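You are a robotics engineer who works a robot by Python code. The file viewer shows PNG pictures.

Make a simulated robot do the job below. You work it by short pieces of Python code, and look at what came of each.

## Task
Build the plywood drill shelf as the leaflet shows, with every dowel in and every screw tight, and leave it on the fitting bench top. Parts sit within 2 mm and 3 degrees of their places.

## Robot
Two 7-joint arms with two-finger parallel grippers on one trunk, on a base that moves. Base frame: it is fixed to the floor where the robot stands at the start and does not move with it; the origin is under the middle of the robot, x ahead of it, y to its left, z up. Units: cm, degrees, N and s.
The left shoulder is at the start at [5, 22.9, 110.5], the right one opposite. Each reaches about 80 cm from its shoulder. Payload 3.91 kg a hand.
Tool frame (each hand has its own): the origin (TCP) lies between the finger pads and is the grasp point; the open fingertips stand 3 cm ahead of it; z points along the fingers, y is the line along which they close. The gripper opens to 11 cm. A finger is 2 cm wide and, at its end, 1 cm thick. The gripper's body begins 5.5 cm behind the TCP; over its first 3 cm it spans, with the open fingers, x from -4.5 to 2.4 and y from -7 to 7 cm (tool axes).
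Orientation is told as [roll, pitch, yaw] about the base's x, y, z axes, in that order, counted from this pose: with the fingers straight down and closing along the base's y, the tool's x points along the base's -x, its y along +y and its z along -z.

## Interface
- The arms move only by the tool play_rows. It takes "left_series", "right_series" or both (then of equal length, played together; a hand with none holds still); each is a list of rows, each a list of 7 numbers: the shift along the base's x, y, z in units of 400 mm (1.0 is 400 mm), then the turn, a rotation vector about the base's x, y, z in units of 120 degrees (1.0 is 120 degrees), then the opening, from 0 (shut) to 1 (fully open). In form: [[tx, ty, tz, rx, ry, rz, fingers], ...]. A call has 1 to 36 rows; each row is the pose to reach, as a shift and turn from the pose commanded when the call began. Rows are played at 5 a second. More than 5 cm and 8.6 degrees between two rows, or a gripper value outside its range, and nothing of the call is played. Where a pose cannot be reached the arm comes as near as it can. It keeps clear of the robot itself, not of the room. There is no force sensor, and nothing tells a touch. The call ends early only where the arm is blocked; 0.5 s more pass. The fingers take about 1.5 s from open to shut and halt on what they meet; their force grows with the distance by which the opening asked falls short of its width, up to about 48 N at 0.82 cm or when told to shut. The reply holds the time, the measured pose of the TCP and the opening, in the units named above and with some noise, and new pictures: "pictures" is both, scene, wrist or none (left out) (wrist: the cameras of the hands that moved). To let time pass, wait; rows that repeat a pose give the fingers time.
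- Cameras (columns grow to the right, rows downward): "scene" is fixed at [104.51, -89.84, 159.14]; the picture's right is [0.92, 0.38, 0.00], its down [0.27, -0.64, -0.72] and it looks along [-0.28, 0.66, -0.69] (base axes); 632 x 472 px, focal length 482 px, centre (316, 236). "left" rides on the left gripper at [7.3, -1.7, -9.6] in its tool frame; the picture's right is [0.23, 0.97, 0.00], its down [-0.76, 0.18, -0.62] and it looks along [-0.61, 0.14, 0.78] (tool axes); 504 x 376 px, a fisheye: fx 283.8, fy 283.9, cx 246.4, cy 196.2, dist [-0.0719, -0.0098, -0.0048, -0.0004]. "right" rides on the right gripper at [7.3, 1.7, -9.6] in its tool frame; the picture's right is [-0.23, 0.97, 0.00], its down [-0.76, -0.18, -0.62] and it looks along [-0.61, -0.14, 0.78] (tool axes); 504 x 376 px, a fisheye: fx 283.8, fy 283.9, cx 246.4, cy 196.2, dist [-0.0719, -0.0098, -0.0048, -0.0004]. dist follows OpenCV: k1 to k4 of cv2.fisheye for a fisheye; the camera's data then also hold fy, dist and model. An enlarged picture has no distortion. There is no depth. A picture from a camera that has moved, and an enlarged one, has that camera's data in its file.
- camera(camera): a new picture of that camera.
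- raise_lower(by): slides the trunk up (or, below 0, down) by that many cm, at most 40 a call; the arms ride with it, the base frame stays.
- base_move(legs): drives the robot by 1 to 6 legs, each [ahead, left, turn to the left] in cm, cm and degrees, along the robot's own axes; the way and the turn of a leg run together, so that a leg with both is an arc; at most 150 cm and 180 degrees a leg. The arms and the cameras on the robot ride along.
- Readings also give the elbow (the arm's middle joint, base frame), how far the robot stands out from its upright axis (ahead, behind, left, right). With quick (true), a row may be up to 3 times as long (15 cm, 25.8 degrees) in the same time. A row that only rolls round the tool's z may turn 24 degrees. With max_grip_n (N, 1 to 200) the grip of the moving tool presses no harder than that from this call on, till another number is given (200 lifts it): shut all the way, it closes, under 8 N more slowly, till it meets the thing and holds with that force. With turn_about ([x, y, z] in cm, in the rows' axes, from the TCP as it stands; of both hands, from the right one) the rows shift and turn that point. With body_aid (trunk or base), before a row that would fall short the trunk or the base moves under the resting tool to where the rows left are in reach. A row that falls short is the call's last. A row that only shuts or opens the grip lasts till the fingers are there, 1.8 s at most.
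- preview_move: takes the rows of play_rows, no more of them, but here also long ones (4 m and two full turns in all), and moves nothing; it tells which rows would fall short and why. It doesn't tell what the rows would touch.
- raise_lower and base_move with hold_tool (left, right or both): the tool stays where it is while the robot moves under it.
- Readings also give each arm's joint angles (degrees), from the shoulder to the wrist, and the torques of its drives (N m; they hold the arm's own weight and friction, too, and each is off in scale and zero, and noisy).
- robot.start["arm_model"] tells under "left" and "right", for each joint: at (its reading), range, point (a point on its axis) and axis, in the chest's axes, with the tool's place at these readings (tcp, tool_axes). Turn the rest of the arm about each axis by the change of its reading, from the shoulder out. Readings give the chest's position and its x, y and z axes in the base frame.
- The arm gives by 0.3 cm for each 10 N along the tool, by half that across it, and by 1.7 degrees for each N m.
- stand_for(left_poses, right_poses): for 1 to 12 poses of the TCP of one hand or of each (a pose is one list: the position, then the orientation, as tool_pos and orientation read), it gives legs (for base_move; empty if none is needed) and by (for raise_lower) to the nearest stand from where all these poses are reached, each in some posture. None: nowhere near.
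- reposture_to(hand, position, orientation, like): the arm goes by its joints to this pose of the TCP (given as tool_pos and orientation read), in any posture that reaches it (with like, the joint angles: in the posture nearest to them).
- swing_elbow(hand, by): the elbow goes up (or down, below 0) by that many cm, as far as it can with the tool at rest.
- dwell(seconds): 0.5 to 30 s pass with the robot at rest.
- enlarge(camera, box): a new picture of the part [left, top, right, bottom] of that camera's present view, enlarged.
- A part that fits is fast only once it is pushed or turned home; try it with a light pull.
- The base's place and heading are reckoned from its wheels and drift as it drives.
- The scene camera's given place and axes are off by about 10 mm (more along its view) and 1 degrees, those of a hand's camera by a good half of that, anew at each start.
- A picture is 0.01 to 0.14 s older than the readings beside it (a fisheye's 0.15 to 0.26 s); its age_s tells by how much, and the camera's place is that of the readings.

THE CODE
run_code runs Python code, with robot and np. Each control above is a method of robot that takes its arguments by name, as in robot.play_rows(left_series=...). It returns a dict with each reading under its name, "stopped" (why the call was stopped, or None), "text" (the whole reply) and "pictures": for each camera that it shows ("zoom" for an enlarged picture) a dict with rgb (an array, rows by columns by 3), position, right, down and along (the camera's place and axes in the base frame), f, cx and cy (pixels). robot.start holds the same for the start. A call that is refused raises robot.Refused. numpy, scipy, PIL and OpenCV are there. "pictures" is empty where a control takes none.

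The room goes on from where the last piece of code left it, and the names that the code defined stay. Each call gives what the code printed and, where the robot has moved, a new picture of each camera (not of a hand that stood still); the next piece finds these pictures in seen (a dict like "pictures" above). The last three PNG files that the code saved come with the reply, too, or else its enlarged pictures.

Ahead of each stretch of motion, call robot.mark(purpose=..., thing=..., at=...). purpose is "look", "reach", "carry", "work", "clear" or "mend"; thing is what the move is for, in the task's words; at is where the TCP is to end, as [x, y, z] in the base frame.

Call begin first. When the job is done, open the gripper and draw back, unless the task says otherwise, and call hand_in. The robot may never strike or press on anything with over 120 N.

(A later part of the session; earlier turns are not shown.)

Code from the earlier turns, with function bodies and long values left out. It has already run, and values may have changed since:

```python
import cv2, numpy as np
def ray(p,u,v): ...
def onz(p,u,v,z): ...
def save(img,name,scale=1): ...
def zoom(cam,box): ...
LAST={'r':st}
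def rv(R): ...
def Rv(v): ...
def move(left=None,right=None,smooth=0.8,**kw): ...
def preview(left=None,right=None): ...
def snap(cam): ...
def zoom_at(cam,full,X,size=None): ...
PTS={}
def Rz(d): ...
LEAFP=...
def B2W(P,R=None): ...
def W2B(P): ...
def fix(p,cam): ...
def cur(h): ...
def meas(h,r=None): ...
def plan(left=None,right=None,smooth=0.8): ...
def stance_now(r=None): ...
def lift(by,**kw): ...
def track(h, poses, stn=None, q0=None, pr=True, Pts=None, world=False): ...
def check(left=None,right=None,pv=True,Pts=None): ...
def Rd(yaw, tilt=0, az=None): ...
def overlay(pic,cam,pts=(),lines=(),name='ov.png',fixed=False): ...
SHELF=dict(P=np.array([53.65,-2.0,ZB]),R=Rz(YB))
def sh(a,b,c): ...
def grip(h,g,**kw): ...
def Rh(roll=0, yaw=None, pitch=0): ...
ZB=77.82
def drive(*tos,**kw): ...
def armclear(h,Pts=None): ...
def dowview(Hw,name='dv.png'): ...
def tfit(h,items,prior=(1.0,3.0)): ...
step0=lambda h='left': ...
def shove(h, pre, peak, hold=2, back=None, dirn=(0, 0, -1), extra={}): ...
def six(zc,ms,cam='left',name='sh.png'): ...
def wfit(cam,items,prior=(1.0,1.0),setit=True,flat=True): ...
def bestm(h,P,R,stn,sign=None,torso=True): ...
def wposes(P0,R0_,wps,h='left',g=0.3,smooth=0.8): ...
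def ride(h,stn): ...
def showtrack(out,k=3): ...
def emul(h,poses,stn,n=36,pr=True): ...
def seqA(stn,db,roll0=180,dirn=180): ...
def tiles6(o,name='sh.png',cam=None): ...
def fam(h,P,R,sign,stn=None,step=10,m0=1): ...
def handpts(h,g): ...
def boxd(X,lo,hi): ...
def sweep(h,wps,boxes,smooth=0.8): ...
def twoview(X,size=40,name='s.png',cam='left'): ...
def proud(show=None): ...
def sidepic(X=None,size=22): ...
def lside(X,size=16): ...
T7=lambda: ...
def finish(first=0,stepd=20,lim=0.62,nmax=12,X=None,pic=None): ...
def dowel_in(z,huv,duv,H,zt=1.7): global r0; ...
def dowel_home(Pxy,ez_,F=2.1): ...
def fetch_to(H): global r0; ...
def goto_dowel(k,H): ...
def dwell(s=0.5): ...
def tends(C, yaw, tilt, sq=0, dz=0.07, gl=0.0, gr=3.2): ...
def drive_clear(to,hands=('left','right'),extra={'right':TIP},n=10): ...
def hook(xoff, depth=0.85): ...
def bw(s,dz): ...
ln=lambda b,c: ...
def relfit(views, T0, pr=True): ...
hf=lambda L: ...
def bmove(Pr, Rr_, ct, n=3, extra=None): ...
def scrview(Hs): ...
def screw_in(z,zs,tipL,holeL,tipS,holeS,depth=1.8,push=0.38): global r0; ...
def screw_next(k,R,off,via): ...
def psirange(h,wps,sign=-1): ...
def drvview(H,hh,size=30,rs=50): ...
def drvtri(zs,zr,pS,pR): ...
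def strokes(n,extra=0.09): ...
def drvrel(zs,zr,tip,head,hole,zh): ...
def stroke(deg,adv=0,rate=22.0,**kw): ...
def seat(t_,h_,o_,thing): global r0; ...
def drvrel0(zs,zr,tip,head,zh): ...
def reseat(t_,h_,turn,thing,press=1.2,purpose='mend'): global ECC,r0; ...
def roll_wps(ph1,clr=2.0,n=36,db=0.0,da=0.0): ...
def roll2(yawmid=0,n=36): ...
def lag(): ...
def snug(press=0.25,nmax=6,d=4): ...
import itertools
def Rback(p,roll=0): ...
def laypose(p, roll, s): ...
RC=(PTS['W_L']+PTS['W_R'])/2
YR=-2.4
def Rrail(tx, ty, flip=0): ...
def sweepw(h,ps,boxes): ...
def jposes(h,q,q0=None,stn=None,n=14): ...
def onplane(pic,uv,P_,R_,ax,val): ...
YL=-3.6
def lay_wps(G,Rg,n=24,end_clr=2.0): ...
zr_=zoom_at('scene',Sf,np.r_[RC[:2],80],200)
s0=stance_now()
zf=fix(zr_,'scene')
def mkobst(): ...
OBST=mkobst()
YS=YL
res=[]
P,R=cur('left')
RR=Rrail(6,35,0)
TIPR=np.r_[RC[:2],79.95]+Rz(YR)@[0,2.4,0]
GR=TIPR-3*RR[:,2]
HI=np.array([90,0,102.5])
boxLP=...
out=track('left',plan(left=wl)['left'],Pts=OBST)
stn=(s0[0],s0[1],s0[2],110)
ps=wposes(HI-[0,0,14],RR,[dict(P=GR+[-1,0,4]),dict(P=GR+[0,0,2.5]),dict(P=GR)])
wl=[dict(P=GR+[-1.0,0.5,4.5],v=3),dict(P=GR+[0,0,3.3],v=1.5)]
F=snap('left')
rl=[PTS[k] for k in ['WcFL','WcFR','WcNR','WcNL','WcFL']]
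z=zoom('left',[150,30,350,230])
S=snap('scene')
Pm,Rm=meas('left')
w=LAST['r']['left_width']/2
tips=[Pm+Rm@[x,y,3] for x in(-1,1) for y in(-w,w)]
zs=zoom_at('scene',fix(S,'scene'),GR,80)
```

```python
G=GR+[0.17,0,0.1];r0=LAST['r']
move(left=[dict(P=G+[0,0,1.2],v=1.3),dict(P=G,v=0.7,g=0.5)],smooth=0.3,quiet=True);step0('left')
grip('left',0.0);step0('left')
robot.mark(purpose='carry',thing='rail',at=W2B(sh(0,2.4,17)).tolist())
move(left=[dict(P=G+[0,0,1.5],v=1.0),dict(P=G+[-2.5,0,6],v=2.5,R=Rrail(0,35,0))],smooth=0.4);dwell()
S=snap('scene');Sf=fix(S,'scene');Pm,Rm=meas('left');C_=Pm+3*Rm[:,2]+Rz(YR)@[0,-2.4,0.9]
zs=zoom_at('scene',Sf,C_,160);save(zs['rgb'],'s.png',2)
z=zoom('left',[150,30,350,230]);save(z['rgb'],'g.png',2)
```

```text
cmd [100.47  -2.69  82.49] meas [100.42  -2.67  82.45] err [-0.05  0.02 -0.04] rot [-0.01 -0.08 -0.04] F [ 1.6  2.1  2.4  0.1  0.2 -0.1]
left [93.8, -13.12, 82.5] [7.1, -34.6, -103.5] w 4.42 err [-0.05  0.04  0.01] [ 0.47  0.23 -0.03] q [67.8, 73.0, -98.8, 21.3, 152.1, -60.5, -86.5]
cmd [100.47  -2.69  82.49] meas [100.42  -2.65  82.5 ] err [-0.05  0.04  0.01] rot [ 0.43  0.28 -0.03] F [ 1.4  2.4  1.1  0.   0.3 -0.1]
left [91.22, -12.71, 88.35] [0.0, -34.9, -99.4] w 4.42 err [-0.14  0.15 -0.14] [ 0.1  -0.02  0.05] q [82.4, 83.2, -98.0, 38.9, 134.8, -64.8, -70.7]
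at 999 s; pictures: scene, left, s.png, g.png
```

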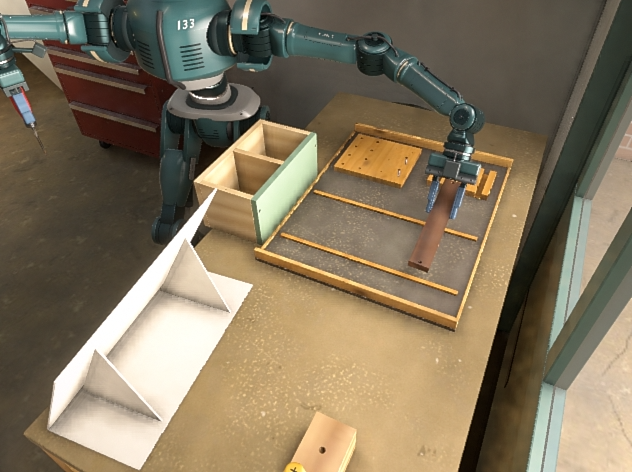

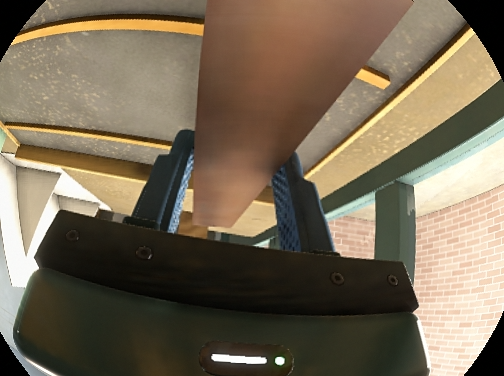

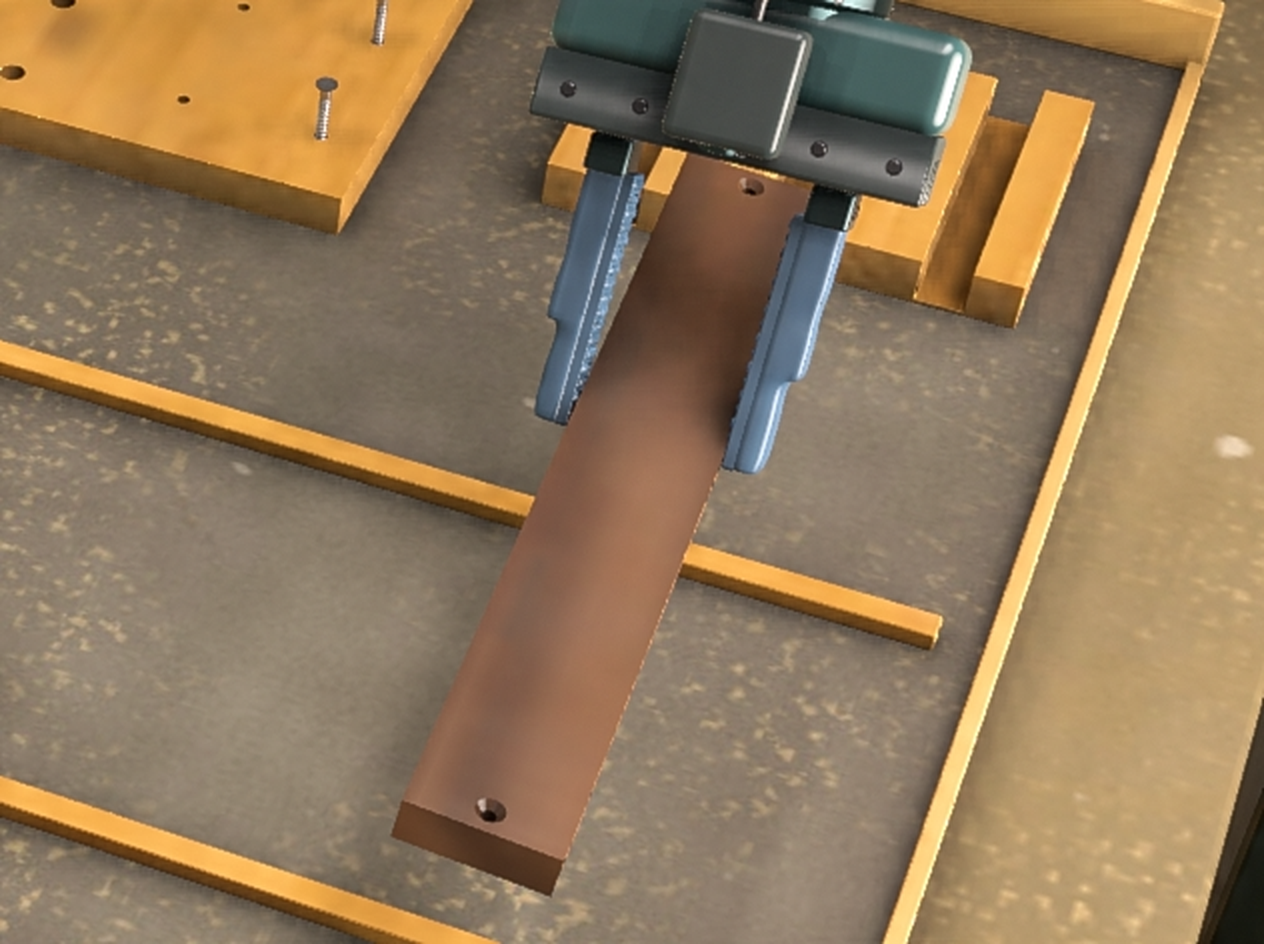

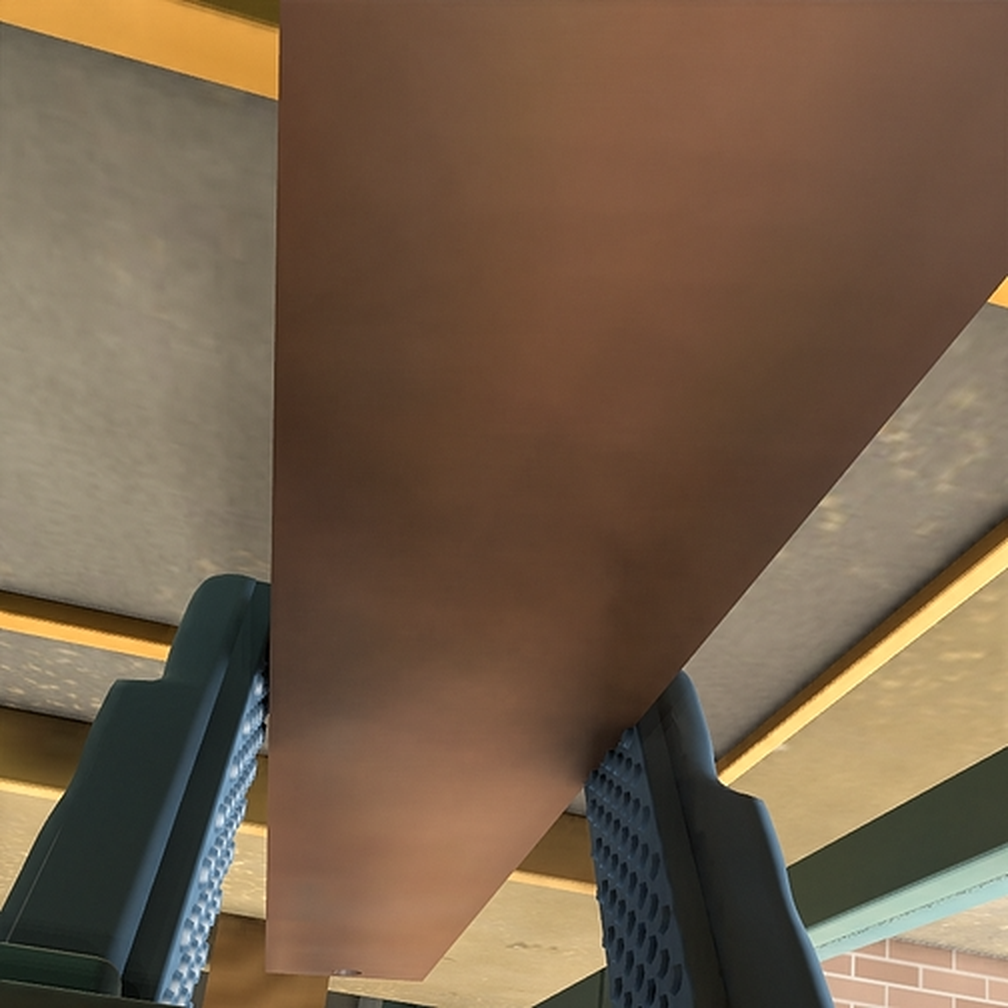

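```python
from scipy.optimize import least_squares
def fit2(groups,P0,R0_,prior=(1.0,5.0),pr=True):
    # groups: (fixed picture, [(uv, point) or (uv,(point,dir))], sigma, sigma of that camera's own offset)
    RA=[([(ray(p,*uv),m) for uv,m in its],sg,so) for p,its,sg,so in groups]
    def f(x):
        P_=P0+x[:3];R_=Rv(x[3:6])@R0_;r=[]
        for i,(its,sg,so) in enumerate(RA):
            off=x[6+3*i:9+3*i];r.append(off/so)
            for (o,d),m in its:
                if len(m)==2:
                    A=P_+off+R_@np.array(m[0],float);nn=np.cross(d,R_@np.array(m[1],float));r.append([(A-o)@nn/np.linalg.norm(nn)/sg])
                else: r.append(np.cross(P_+off+R_@np.array(m,float)-o,d)/sg)
        return np.concatenate(r+[x[:3]/prior[0],x[3:6]/prior[1]])
    s=least_squares(f,np.zeros(6+3*len(RA)));x=s.x;sd=np.sqrt(np.diag(np.linalg.inv(s.jac.T@s.jac)))
    if pr: print('d',x[:6].round(2),'sd',sd[:6].round(2),'off',x[6:].round(2),'chi',round(float(np.sqrt(np.mean(s.fun**2))),2))
    return P0+x[:3],Rv(x[3:6])@R0_
h2=lambda u,v:(u/2,v/2);EY=(0,1,0)
gl=(fix(z,'left'),[(h2(267,972),(-2.25,-15,0)),(h2(427,981),(2.25,-15,0)),(h2(347,973),(0,-14.25,0)),(h2(279,30),((-2.25,0,0),EY)),(h2(272,560),((-2.25,0,0),EY)),(h2(1000,287),((2.25,0,0),EY)),(h2(690,660),((2.25,0,0),EY))],0.02,0.01)
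gs=(fix(zs,'scene'),[(h2(750,186),(0,14.25,0)),(h2(490,810),(0,-14.25,0)),(h2(401,800),(-2.25,-15,0)),(h2(563,860),(2.25,-15,0)),(h2(391,836),(-2.25,-15,-1.5)),(h2(552,896),(2.25,-15,-1.5))],0.025,0.3)
Pw,Rw=fit2([gl,gs],C_,Rz(YR));print(Pw,rv(Rw));Pm,Rm=meas('left');WT=(Rm.T@(Pw-Pm),Rm.T@Rw);print(WT[0])
tips=np.array([Pm+Rm@[x,y,3] for x in(-1,1) for y in(-2.3,2.3)]);print('finger tips in rail frame',((tips-Pw)@Rw).round(2))
def rail_tool(Pr,Rr): 
    R_=Rr@WT[1].T;return Pr-R_@WT[0],R_
B2=(12,11,-18,122);s0=stance_now()
for HP in ([76,-8,101],[80,-4,101],[72,-12,102]):
    HP=np.array(HP,float);ps=[];q=None;o=[]
    for s in np.linspace(0,1,7):
        stn=tuple(a+(b-a)*s for a,b in zip(s0[:3],B2[:3]))+(122,);m,qq=bestm('left',HP,Rm,stn,-1);o.append(round(float(m)))
    print(HP,o,qq.round())
```

```text
d [ 0.22 -0.61  0.13  0.01  5.29  0.21] sd [0.01 0.14 0.02 0.08 0.27 0.03] off [ 0.   -0.   -0.   -0.28  0.31  0.17] chi 1.02
[97.89 -7.31 86.9 ] [-0.1   5.29 -2.19]
[-3.05  0.24  3.87]
finger tips in rail frame [[-2.48  2.19 -0.68]
 [ 2.1   2.17 -0.26]
 [-2.38  3.83 -1.82]
 [ 2.21  3.82 -1.39]]
[ 76.  -8. 101.] [38, 44, 52, 60, 58, 48, 27] [ 85.   4. -91.  29. 118. -64. -57.]
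Traceback (most recent call last):
  File "code301", line 29, in <module>
    print(HP,o,qq.round())
               ^^^^^^^^
AttributeError: 'NoneType' object has no attribute 'round'
at 999 s; pictures: none, as the robot has not moved
```

```python
lift(122-stance_now()[3])
Pt,Rt=rail_tool(np.array([72,-13,99.5]),Rz(YL));print(Pt)
wl=[dict(P=Pt,R=Rt,v=4)];check(left=wl,Pts=OBST)
move(left=wl);print(B2W(LAST['r']['left_elbow']))
B2=(12,11,-18,stance_now()[3]);s0=stance_now();q=np.array(LAST['r']['left_joint angles'])
for s in np.linspace(0,1,7):
    stn=tuple(a+(b-a)*s for a,b in zip(s0,B2));o=track('left',[(Pt,Rt,0)],stn=stn,q0=q,Pts=OBST,world=True,pr=False)[0];q=o[0];print(q.round().tolist(),o[1].round(),o[2],round(o[3],1))
drive_clear(B2,hands=('right',))
```

```text
None base [14.63, 20.39, -84.2] chest [14.62, 20.4, 122.08] t 1001.4 out [47.3, 29.5, 81.0, 53.1]
left [91.24, -12.78, 100.2] [0.0, -34.9, -99.4] w 4.42 err [0. 0. 0.] [0. 0. 0.] q [80.8, 83.0, -96.2, 38.7, 134.6, -64.7, -70.8]
right [-5.18, -23.46, 118.06] [0.1, 0.2, -124.0] w 2.68 err [0. 0. 0.] [0. 0. 0.] q [107.7, 53.6, -84.3, 106.2, -73.6, 105.8, -84.8]
[ 71.93  -8.27 100.92]
left n 8 min margin 28.0 min clear 12.3 max jump 16 end q [90.0, 102.0, -101.0, 116.0, 81.0, -45.0, -1.0] E [ 70.2  32.2 121.7] psi -84.0
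every row is in reach
left [64.95, -15.11, 101.04] [5.9, -34.2, -104.2] w 4.42 err [0.11 0.09 0.12] [ 0.41  0.34 -0.02] q [77.4, 101.7, -90.0, 115.7, 82.6, -43.2, -1.2]
[ 70.48  31.73 123.  ]
[74.0, 101.0, -87.0, 116.0, 82.0, -42.0, -0.0] [ 70.  32. 123.] -80.0 12.3
[84.0, 87.0, -95.0, 110.0, 82.0, -45.0, -3.0] [ 70.  32. 122.] -84.0 12.3
[83.0, 73.0, -92.0, 103.0, 84.0, -47.0, -7.0] [ 68.  32. 121.] -86.0 12.3
[83.0, 59.0, -91.0, 95.0, 88.0, -49.0, -13.0] [ 66.  32. 120.] -88.0 12.3
[83.0, 45.0, -89.0, 84.0, 92.0, -50.0, -21.0] [ 63.  31. 119.] -90.0 12.3
[83.0, 30.0, -88.0, 72.0, 96.0, -53.0, -30.0] [ 59.  30. 119.] -92.0 12.3
[82.0, 15.0, -85.0, 56.0, 100.0, -57.0, -41.0] [ 54.  27. 118.] -96.0 12.3
right [41.0, 37.3, 33.8, 30.3, 26.9, 23.7, 20.7, 17.9, 15.6, 13.8, 12.8] end [ 44.2 -24.9 118.1]
at 1004 s; pictures: scene, right, left
```

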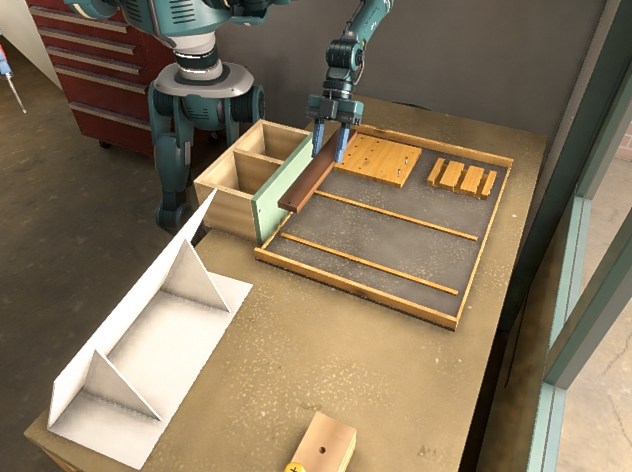

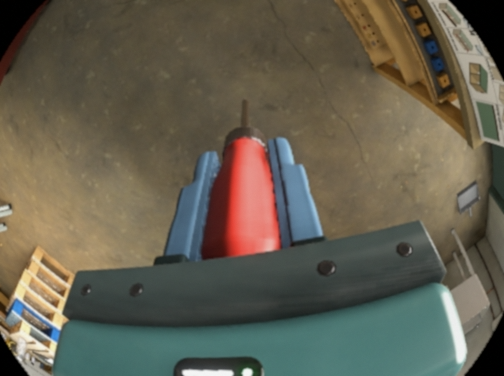

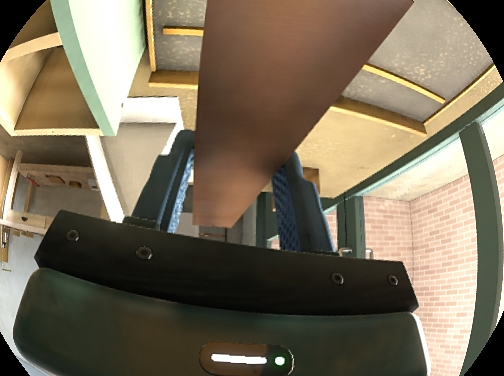

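```python
r=drive(B2[:3],hold_tool='left');print(r['stopped']);dwell()
S=snap('scene');Sf=fix(S,'scene')
mL=[(8.5,15,14),(8.5,-15,14),(-8.5,15,14),(0,14.15,14),(0,-14.24,14),(-8.5,-15,14)]
zc=[zoom_at('scene',Sf,sh(*m),36) for m in mL];six(zc,mL,'scene')
F=snap('right');save(overlay(F,'right',[sh(*m) for m in mL],name=None),'g.png',2)
```

```text
legs [[3.6, -11.4, 59.1]]
None base [7.85, 11.72, -24.2] chest [7.99, 11.57, 122.18] t 1012.2 out [67.8, 29.5, 35.5, 53.0]
left [65.74, -13.67, 100.92] [6.4, -34.6, -103.3] w 4.42 err [0. 0. 0.] [0. 0. 0.] q [80.6, 14.5, -82.5, 56.0, 97.5, -58.5, -41.6]
right [36.47, -27.31, 118.09] [0.1, 0.2, -63.7] w 2.67 err [0. 0. 0.] [0. 0. 0.] q [107.6, 53.6, -84.3, 106.3, -73.7, 105.7, -84.8]
now [ 12.2  11.3 -18.7 122.2]
None
at 1013 s; pictures: scene, right, left, sh.png, g.png
```

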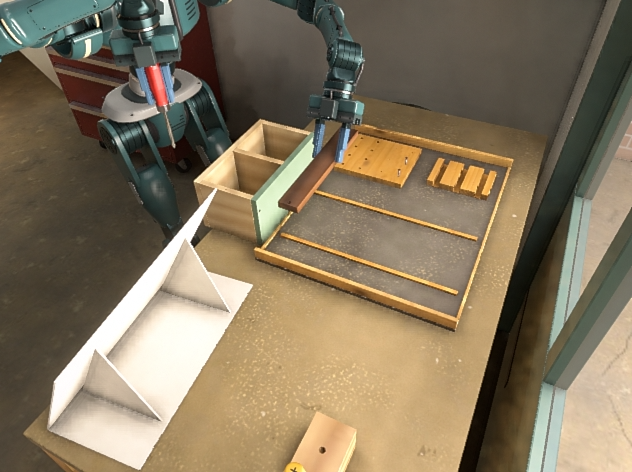

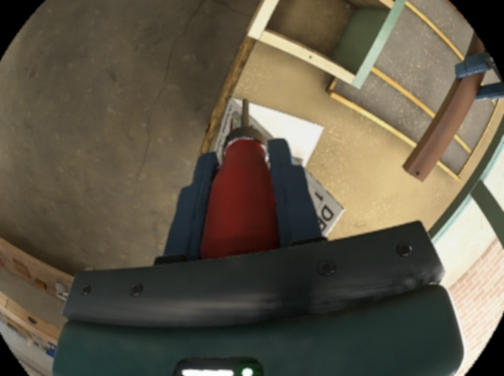

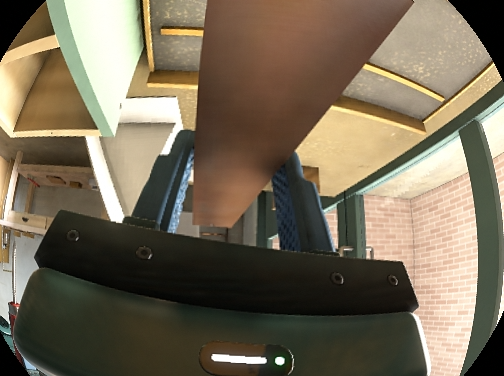

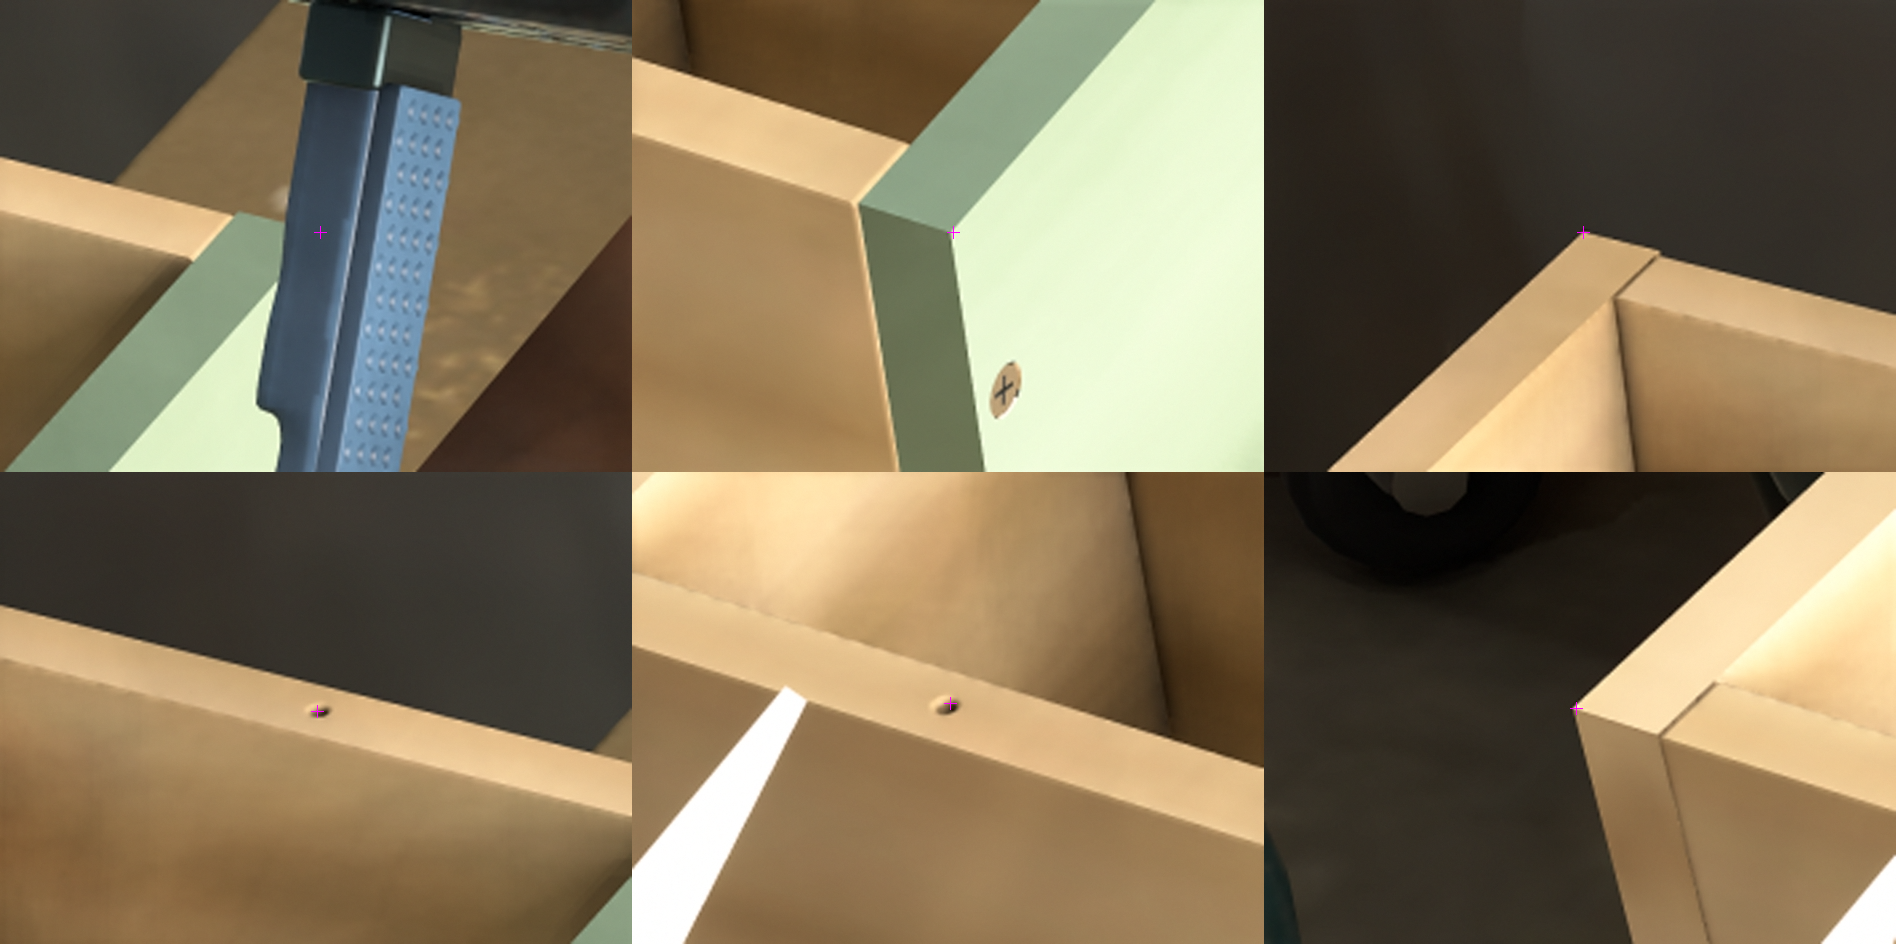

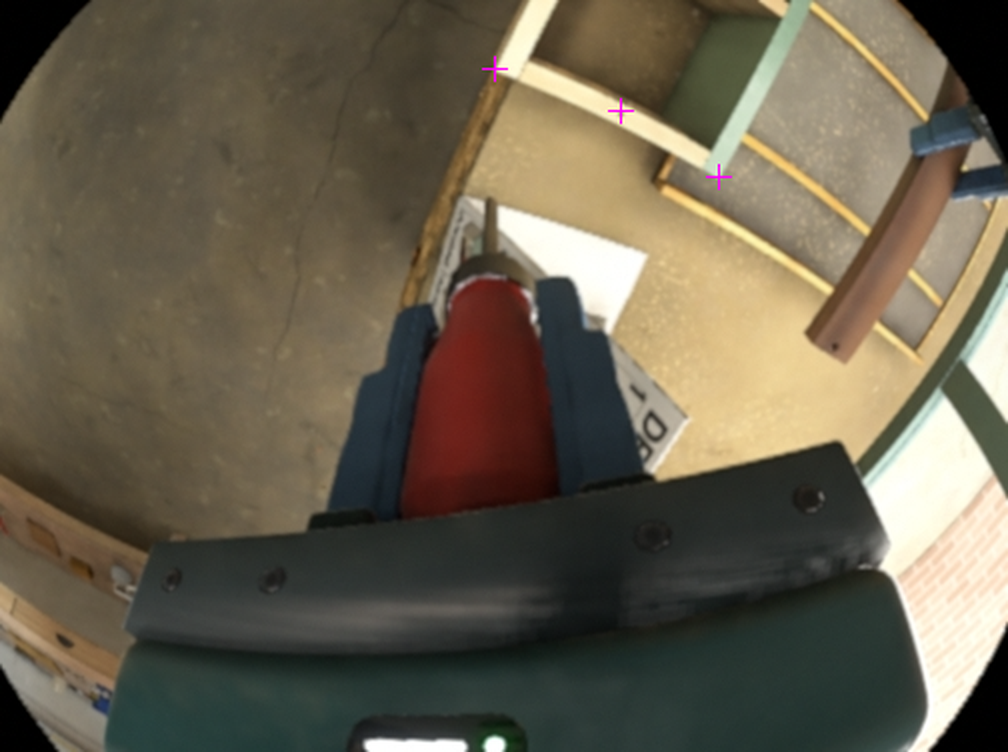

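```python
PL=onz(fix(zc[3],'scene'),318,711-472,91.82);PR=onz(fix(zc[4],'scene'),944-632,705-472,91.82);print(PL,PR,np.linalg.norm(PL-PR))
dv=PL-PR;YP=float(np.degrees(np.arctan2(-dv[0],dv[1])));PC=(PL+PR)/2+[0,0,1.5];print(YP,PC,cur('left')[0],meas('left')[0])
Pt,Rt=rail_tool(PC+[0,0,1.0],Rz(YP))
wl=[dict(P=Pt+[3,-1,4.5],R=Rt,v=4),dict(P=Pt+[0,0,0.8],v=2),dict(P=Pt,v=0.8)];sweep('left',wl,boxLP);check(left=wl,Pts=OBST)
robot.mark(purpose='carry',thing='rail',at=W2B(Pt+[0,0,-1]).tolist())
move(left=wl,smooth=0.5);dwell()
def railview(dz=0):
    S=snap('scene');Sf=fix(S,'scene');F=snap('right');Ff=fix(F,'right');ims=[];out=[]
    for b in (14.25,-14.25):
        Hh=PC+Rz(YP)@[0,b,dz];q=zoom_at('scene',Sf,Hh-[0,0,0.7],44);out.append(q);sg=np.sign(b)
        ims.append(overlay(q,'scene',[Hh]+[PC+Rz(YP)@[x,15*sg,dz+c] for x in(-2.25,2.25) for c in (0,-1.5)],name=None))
    save(np.concatenate(ims,1),'s.png',1.5)
    Hh=PC+Rz(YP)@[0,-14.25,dz];q=zoom_at('right',Ff,Hh,90);out.append(q);save(overlay(q,'right',[Hh,PR],name=None),'g.png',2)
    return out
rv_=railview(1.0)
```

```text
[53.07  8.61 91.82] [ 51.21 -19.78  91.82] 28.44775958937588
-3.7396890090009802 [52.14 -5.58 93.32] [ 72.14  -8.25 100.92] [ 72.23  -8.31 101.02]
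sweep [10.8, 7.7, 5.8, 5.5, 5.4, 4.6, 3.7, 2.7, 2.4]
left n 9 min margin 28.8 min clear 0.8 max jump 14 end q [74.0, 38.0, -92.0, 115.0, 65.0, -50.0, 5.0] E [ 53.2  39.8 114.8] psi -94.0
every row is in reach
left [46.51, -4.3, 95.81] [6.4, -34.6, -103.3] w 4.42 err [0.02 0.08 0.07] [-0.08  0.04 -0.23] q [74.5, 37.2, -93.4, 114.5, 65.5, -49.3, 4.5]
at 1016 s; pictures: scene, left, s.png, g.png
```

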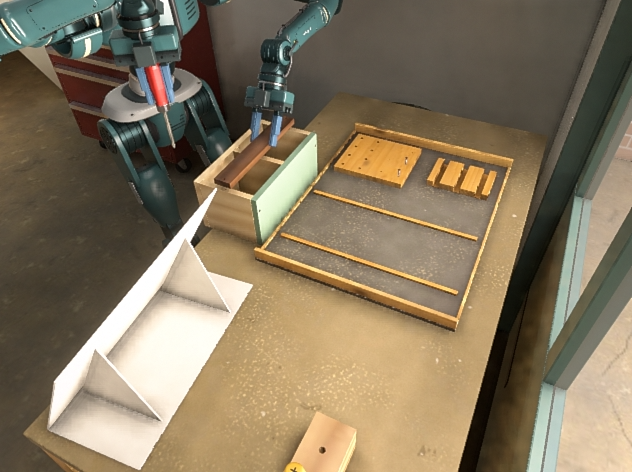

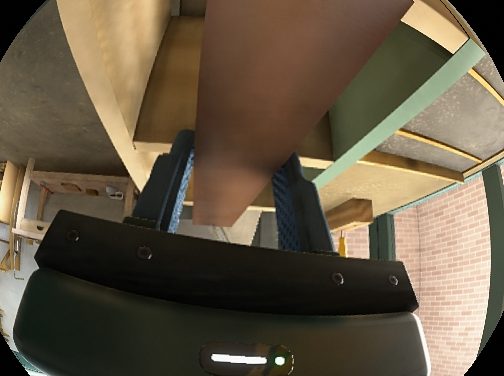

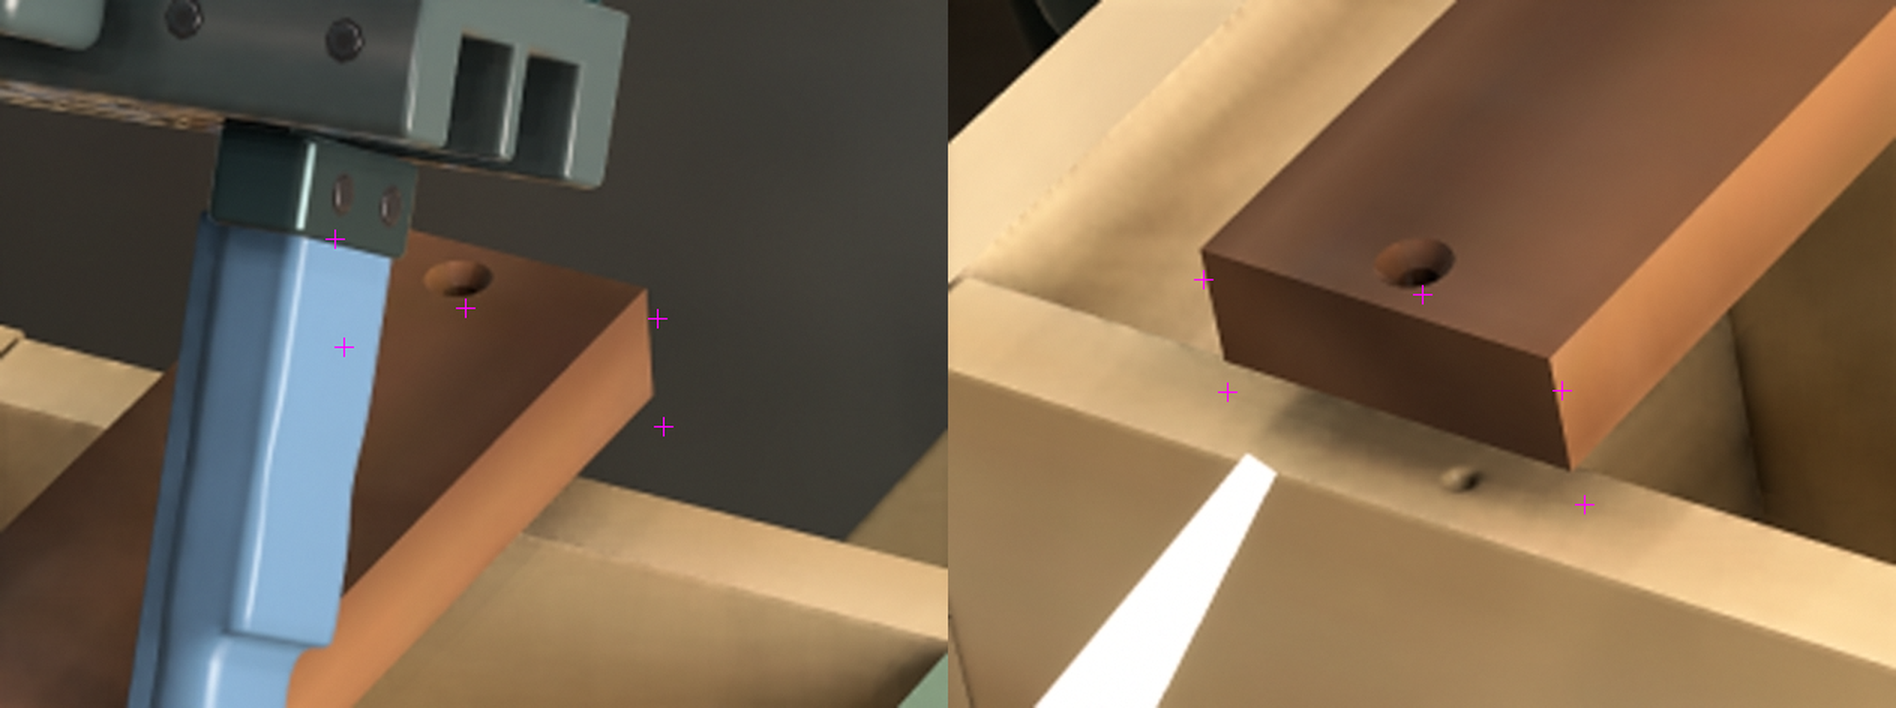

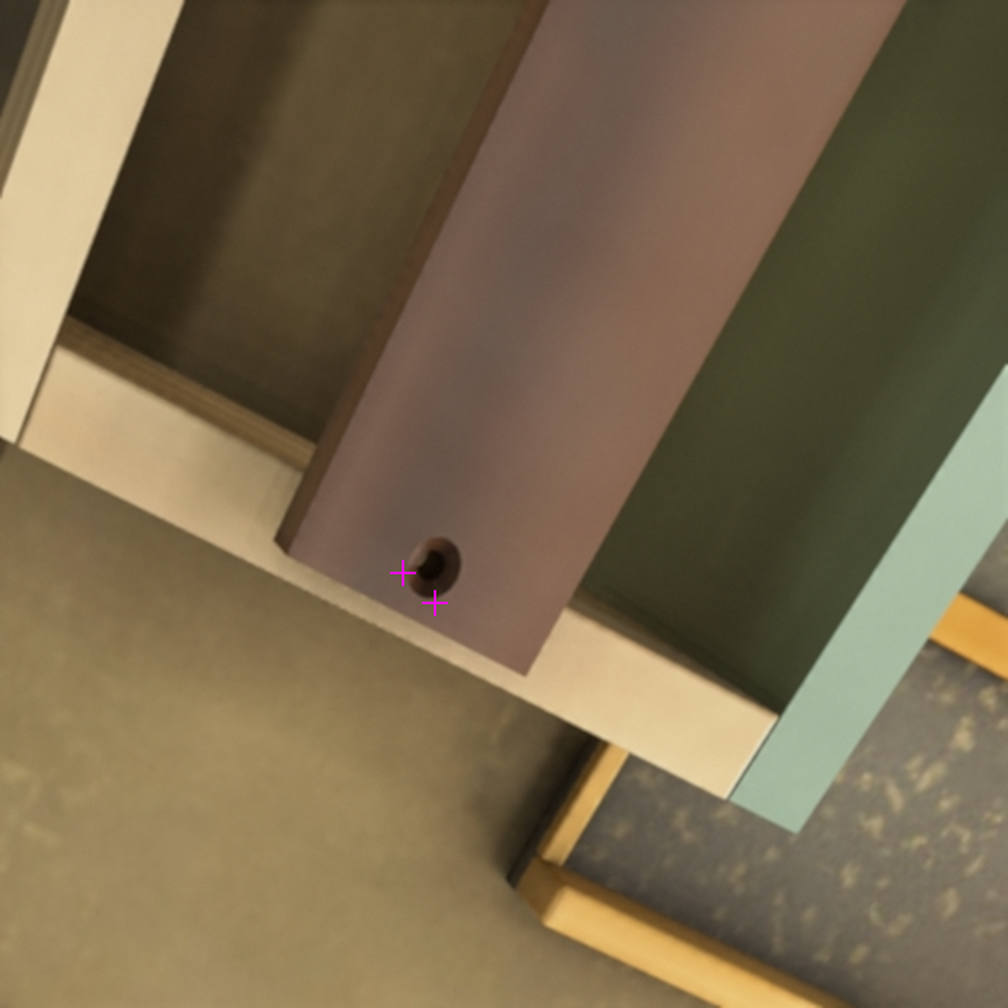

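```python
def tiecam(pic,cam,its):
    # move this camera so that the shelf's features fall on the shelf's model
    pf=fix(pic,cam);P_,R_=fit2([(pf,its,0.02,0.001)],SHELF['P'],SHELF['R'],prior=(1.0,0.5),pr=False);Qc=SHELF['R']@R_.T
    q=dict(pf);q.update(position=SHELF['P']+Qc@(np.array(pf['position'])-P_),right=Qc@pf['right'],down=Qc@pf['down'],along=Qc@pf['along']);print('cam shift',(q['position']-pf['position']).round(2),rv(Qc).round(2));return q
pxs=[(950-632,233),(1583-1264,232),(1576-1264,709-472),(318,711-472),(944-632,705-472)];idx=[1,2,5,3,4]
Pn,Rn=fit2([(fix(zc[i],'scene'),[(p_,mL[i])],0.02,0.001) for i,p_ in zip(idx,pxs)],SHELF['P'],SHELF['R'],prior=(1,1));print(Pn,rv(Rn))
Pn2,Rn2=fit2([(fix(zc[i],'scene'),[(p_,mL[i])],0.02,0.001) for i,p_ in zip(idx,pxs)],SHELF['P'],SHELF['R'],prior=(0.08,0.2))
SHELF['P']=np.r_[Pn2[:2],ZB];YS=float(rv(Rn2)[2]);SHELF['R']=Rz(YS);print(SHELF['P'],YS,(SHELF['R'].T@(PL-SHELF['P'])).round(2),(SHELF['R'].T@(PR-SHELF['P'])).round(2))
rc=tiecam(rv_[2],'right',[(h2(797,832),(8.5,-15,14)),(h2(728,799),(7,-15,14)),(h2(778,716),(7,-13.5,14)),(h2(19,444),(-7,-15,14)),(h2(58,345),(-7,-13.5,14))])
s1=lambda u,v:(u/1.5,v/1.5);s2=lambda u,v:((u-948)/1.5,v/1.5)
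gs=[(fix(rv_[0],'scene'),[(s1(458,279),(0,14.25,0)),(s1(646,291),(2.25,15,0)),(s1(654,394),(2.25,15,-1.5))],0.02,0.001),
    (fix(rv_[1],'scene'),[(s2(1414,262),(0,-14.25,0)),(s2(1201,249),(-2.25,-15,0)),(s2(1550,358),(2.25,-15,0)),(s2(1225,360),(-2.25,-15,-1.5)),(s2(1571,470),(2.25,-15,-1.5))],0.02,0.001),
    (rc,[(h2(434,567),(0,-14.25,0)),(h2(287,552),(-2.25,-15,0)),(h2(527,676),(2.25,-15,0)),(h2(275,541),(-2.25,-15,-1.5))],0.03,0.02)]
Pw,Rw=fit2(gs,PC+[0,0,1],Rz(YP));print(Pw-PC,rv(Rw@Rz(YP).T))
```

```text
d [ 0.01  0.01 -0.02  0.06 -0.09 -0.11] sd [0.08 0.12 0.09 0.07 0.11 0.05] off [ 0.  0.  0. -0. -0.  0.  0.  0. -0.  0.  0. -0. -0. -0. -0.] chi 0.44
[52.16 -5.49 77.8 ] [ 0.06 -0.09 -3.71]
d [ 0.01 -0.   -0.01  0.05 -0.07 -0.1 ] sd [0.04 0.05 0.04 0.05 0.09 0.04] off [ 0.  0.  0. -0. -0.  0.  0.  0. -0.  0.  0. -0. -0. -0. -0.] chi 0.46
[52.16 -5.5  77.82] -3.6968883173577924 [-0.   14.14 14.  ] [ -0.02 -14.31  14.  ]
cam shift [-0.17  0.08  0.44] [0.13 0.29 0.16]
d [-0.4   0.57 -0.07  0.2  -0.44 -0.14] sd [0.01 0.02 0.02 0.05 0.27 0.03] off [-0.   -0.    0.   -0.   -0.   -0.    0.02  0.01  0.  ] chi 0.75
[-0.4   0.57  0.93] [ 0.2  -0.44 -0.14]
at 1016 s; pictures: none, as the robot has not moved
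```

```python
def railfix(Pw,Rw,dz,v=0.5,via=True):
    P,R=cur('left');Pm,Rm=meas('left');Qc=Rz(YP)@Rw.T;T=PC+[0,0,dz]+Qc@(Pm-Pw)+(P-Pm)
    w=[dict(P=T+[0,0,0.3],R=Qc@R,v=v)] if via else []
    move(left=w+[dict(P=T,R=Qc@R,v=0.3)],smooth=0.3,quiet=True);dwell();step0('left')
r0=LAST['r'];railfix(Pw,Rw,0.12);rv_=railview(0.12)
```

```text
cmd [52.49 -1.42 94.91] meas [52.51 -1.6  94.94] err [ 0.03 -0.18  0.03] rot [ 0.28  0.06 -0.02] F [ 1.1  1.3  0.7 -0.1  0.2 -0.2]
at 1017 s; pictures: scene, left, s.png, g.png
```

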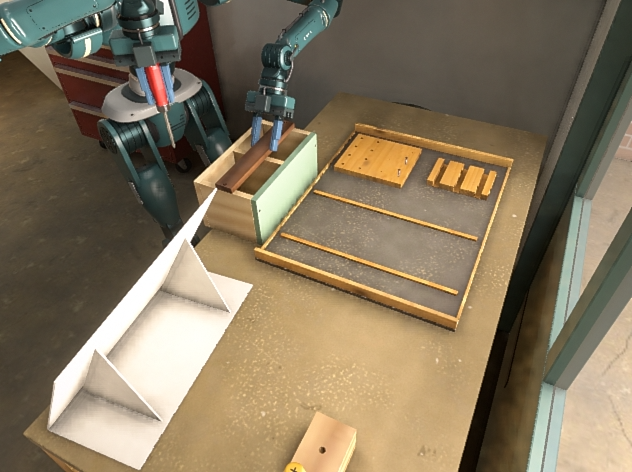

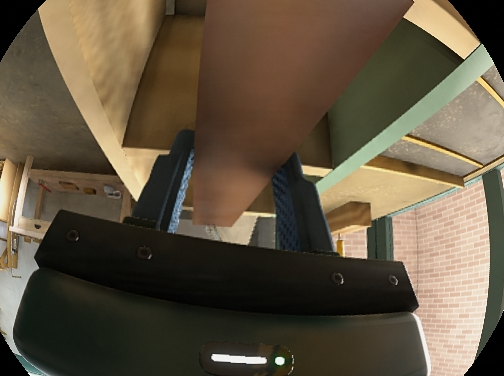

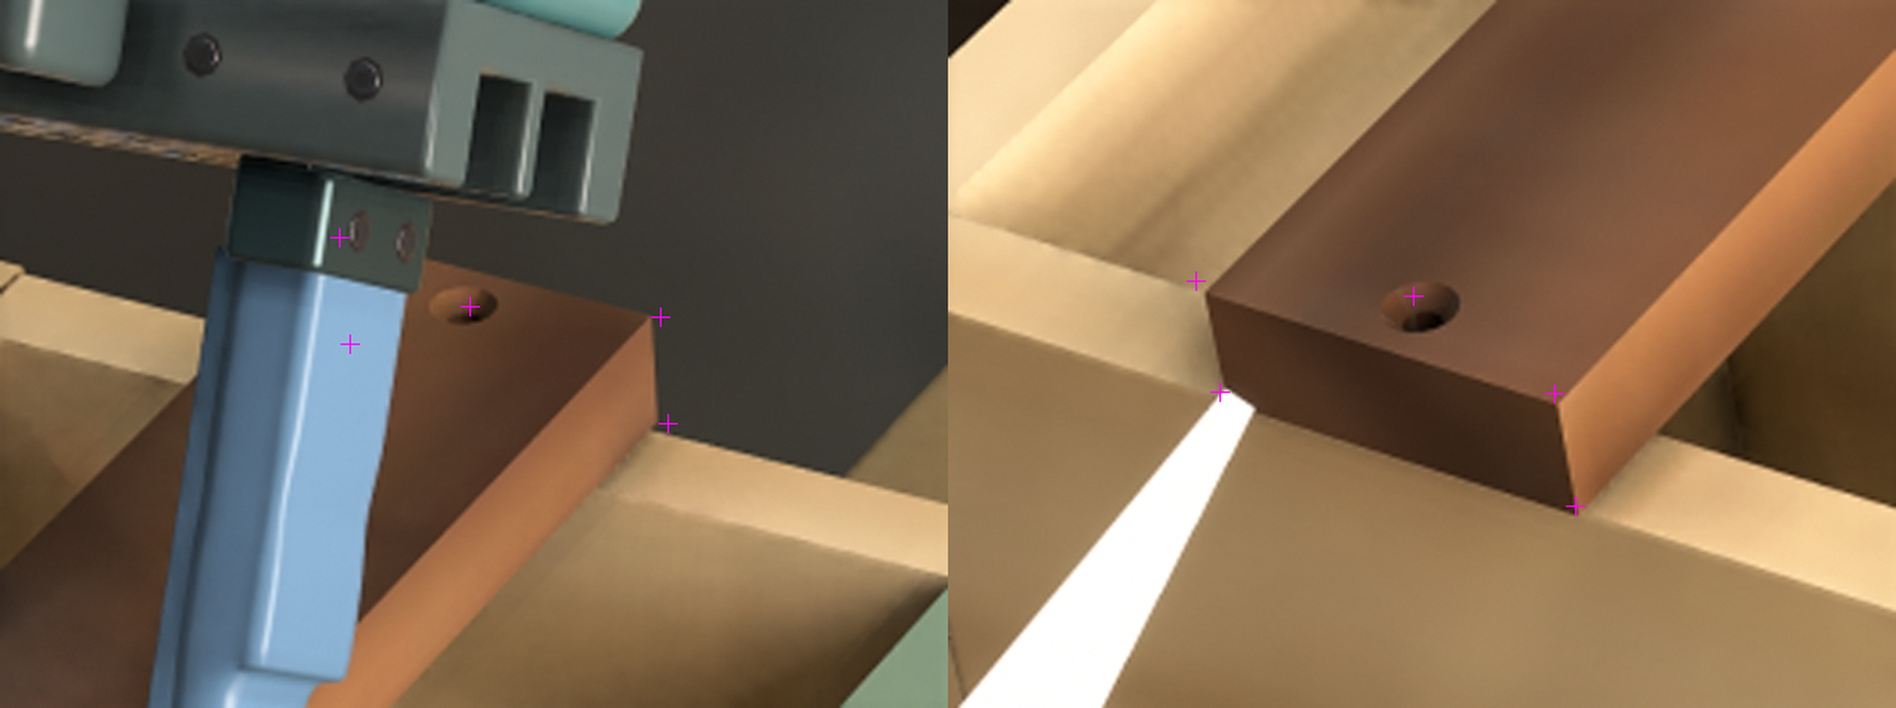

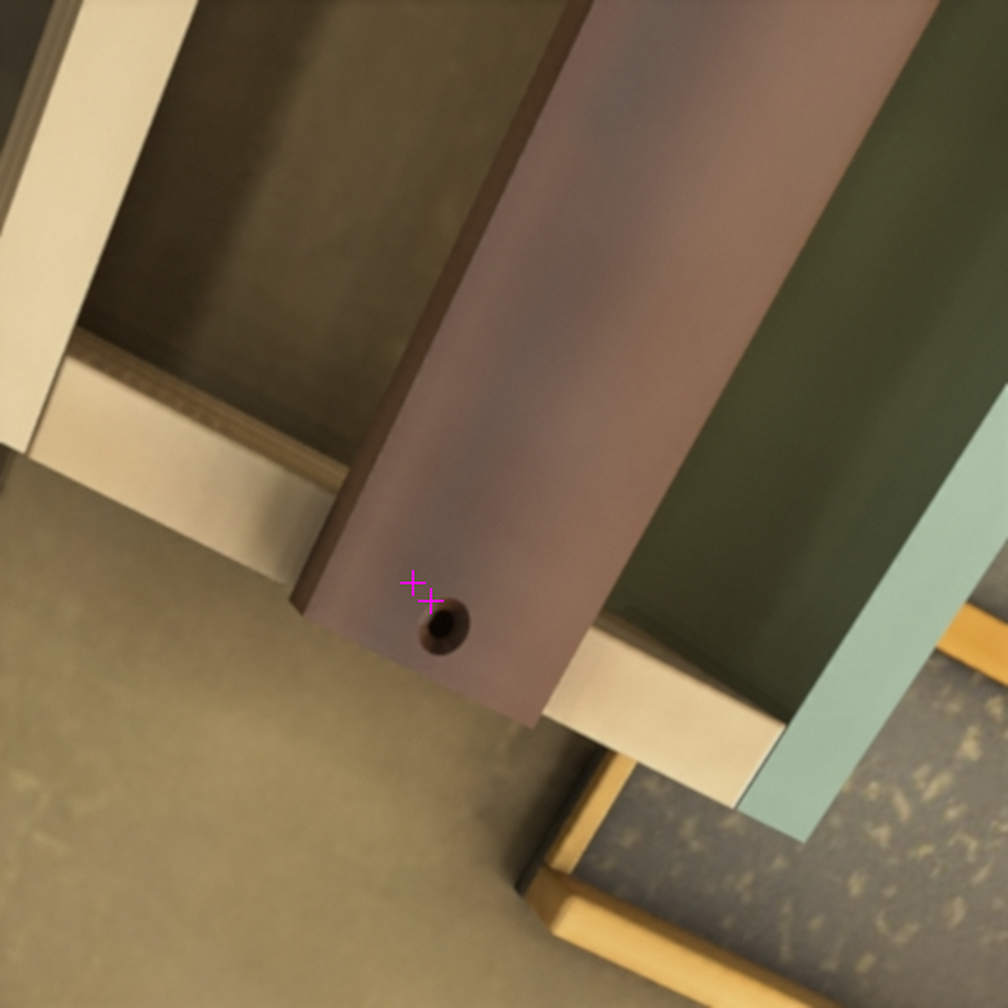

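```python
rc=tiecam(rv_[2],'right',[(h2(805,842),(8.5,-15,14)),(h2(736,808),(7,-15,14)),(h2(785,726),(7,-13.5,14)),(h2(28,455),(-7,-15,14)),(h2(68,356),(-7,-13.5,14))])
gs=[(fix(rv_[0],'scene'),[(s1(463,306),(0,14.25,0)),(s1(651,317),(2.25,15,0)),(s1(659,422),(2.25,15,-1.5))],0.02,0.001),
    (fix(rv_[1],'scene'),[(s2(1420,306),(0,-14.25,0)),(s2(1205,293),(-2.25,-15,0)),(s2(1557,402),(2.25,-15,0)),(s2(1578,514),(2.25,-15,-1.5))],0.02,0.001),
    (rc,[(h2(444,626),(0,-14.25,0)),(h2(304,615),(-2.25,-15,0)),(h2(533,728),(2.25,-15,0)),(h2(290,600),(-2.25,-15,-1.5))],0.03,0.02)]
Pw,Rw=fit2(gs,PC+[0,0,0.1],Rz(YP));print(Pw-PC,rv(Rw@Rz(YP).T))
for b,Pp in ((14.25,PL),(-14.25,PR)): print((Pw+Rw@[0,b,-1.5]-Pp).round(2))
```

```text
cam shift [-0.14  0.07  0.39] [0.18 0.32 0.15]
d [ 0.04 -0.09  0.02  0.12 -0.09  0.38] sd [0.01 0.02 0.02 0.05 0.33 0.03] off [-0.   -0.    0.   -0.   -0.   -0.    0.02  0.01  0.  ] chi 0.71
[ 0.04 -0.09  0.12] [ 0.12 -0.09  0.38]
[-0.05 -0.06  0.15]
[ 0.13 -0.12  0.09]
at 1017 s; pictures: none, as the robot has not moved
```

```python
P,R=cur('left');Pm,Rm=meas('left');Qc=Rz(YP)@Rw.T;T=PC+[0,-0.02,0.1]+Qc@(Pm-Pw)+(P-Pm)
move(left=[dict(P=T,R=Qc@R,n=2),dict(P=T+[0,0,-0.3],v=0.2)],smooth=0.2,quiet=True);dwell();step0('left');rv_=railview(0.0)
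```

```text
cmd [52.48 -1.34 94.58] meas [52.54 -1.46 94.8 ] err [ 0.06 -0.11  0.22] rot [ 0.04 -0.48  0.  ] F [-0.9  3.7 -3.7 -0.5  0.   0.1]
at 1019 s; pictures: scene, s.png, g.png
```

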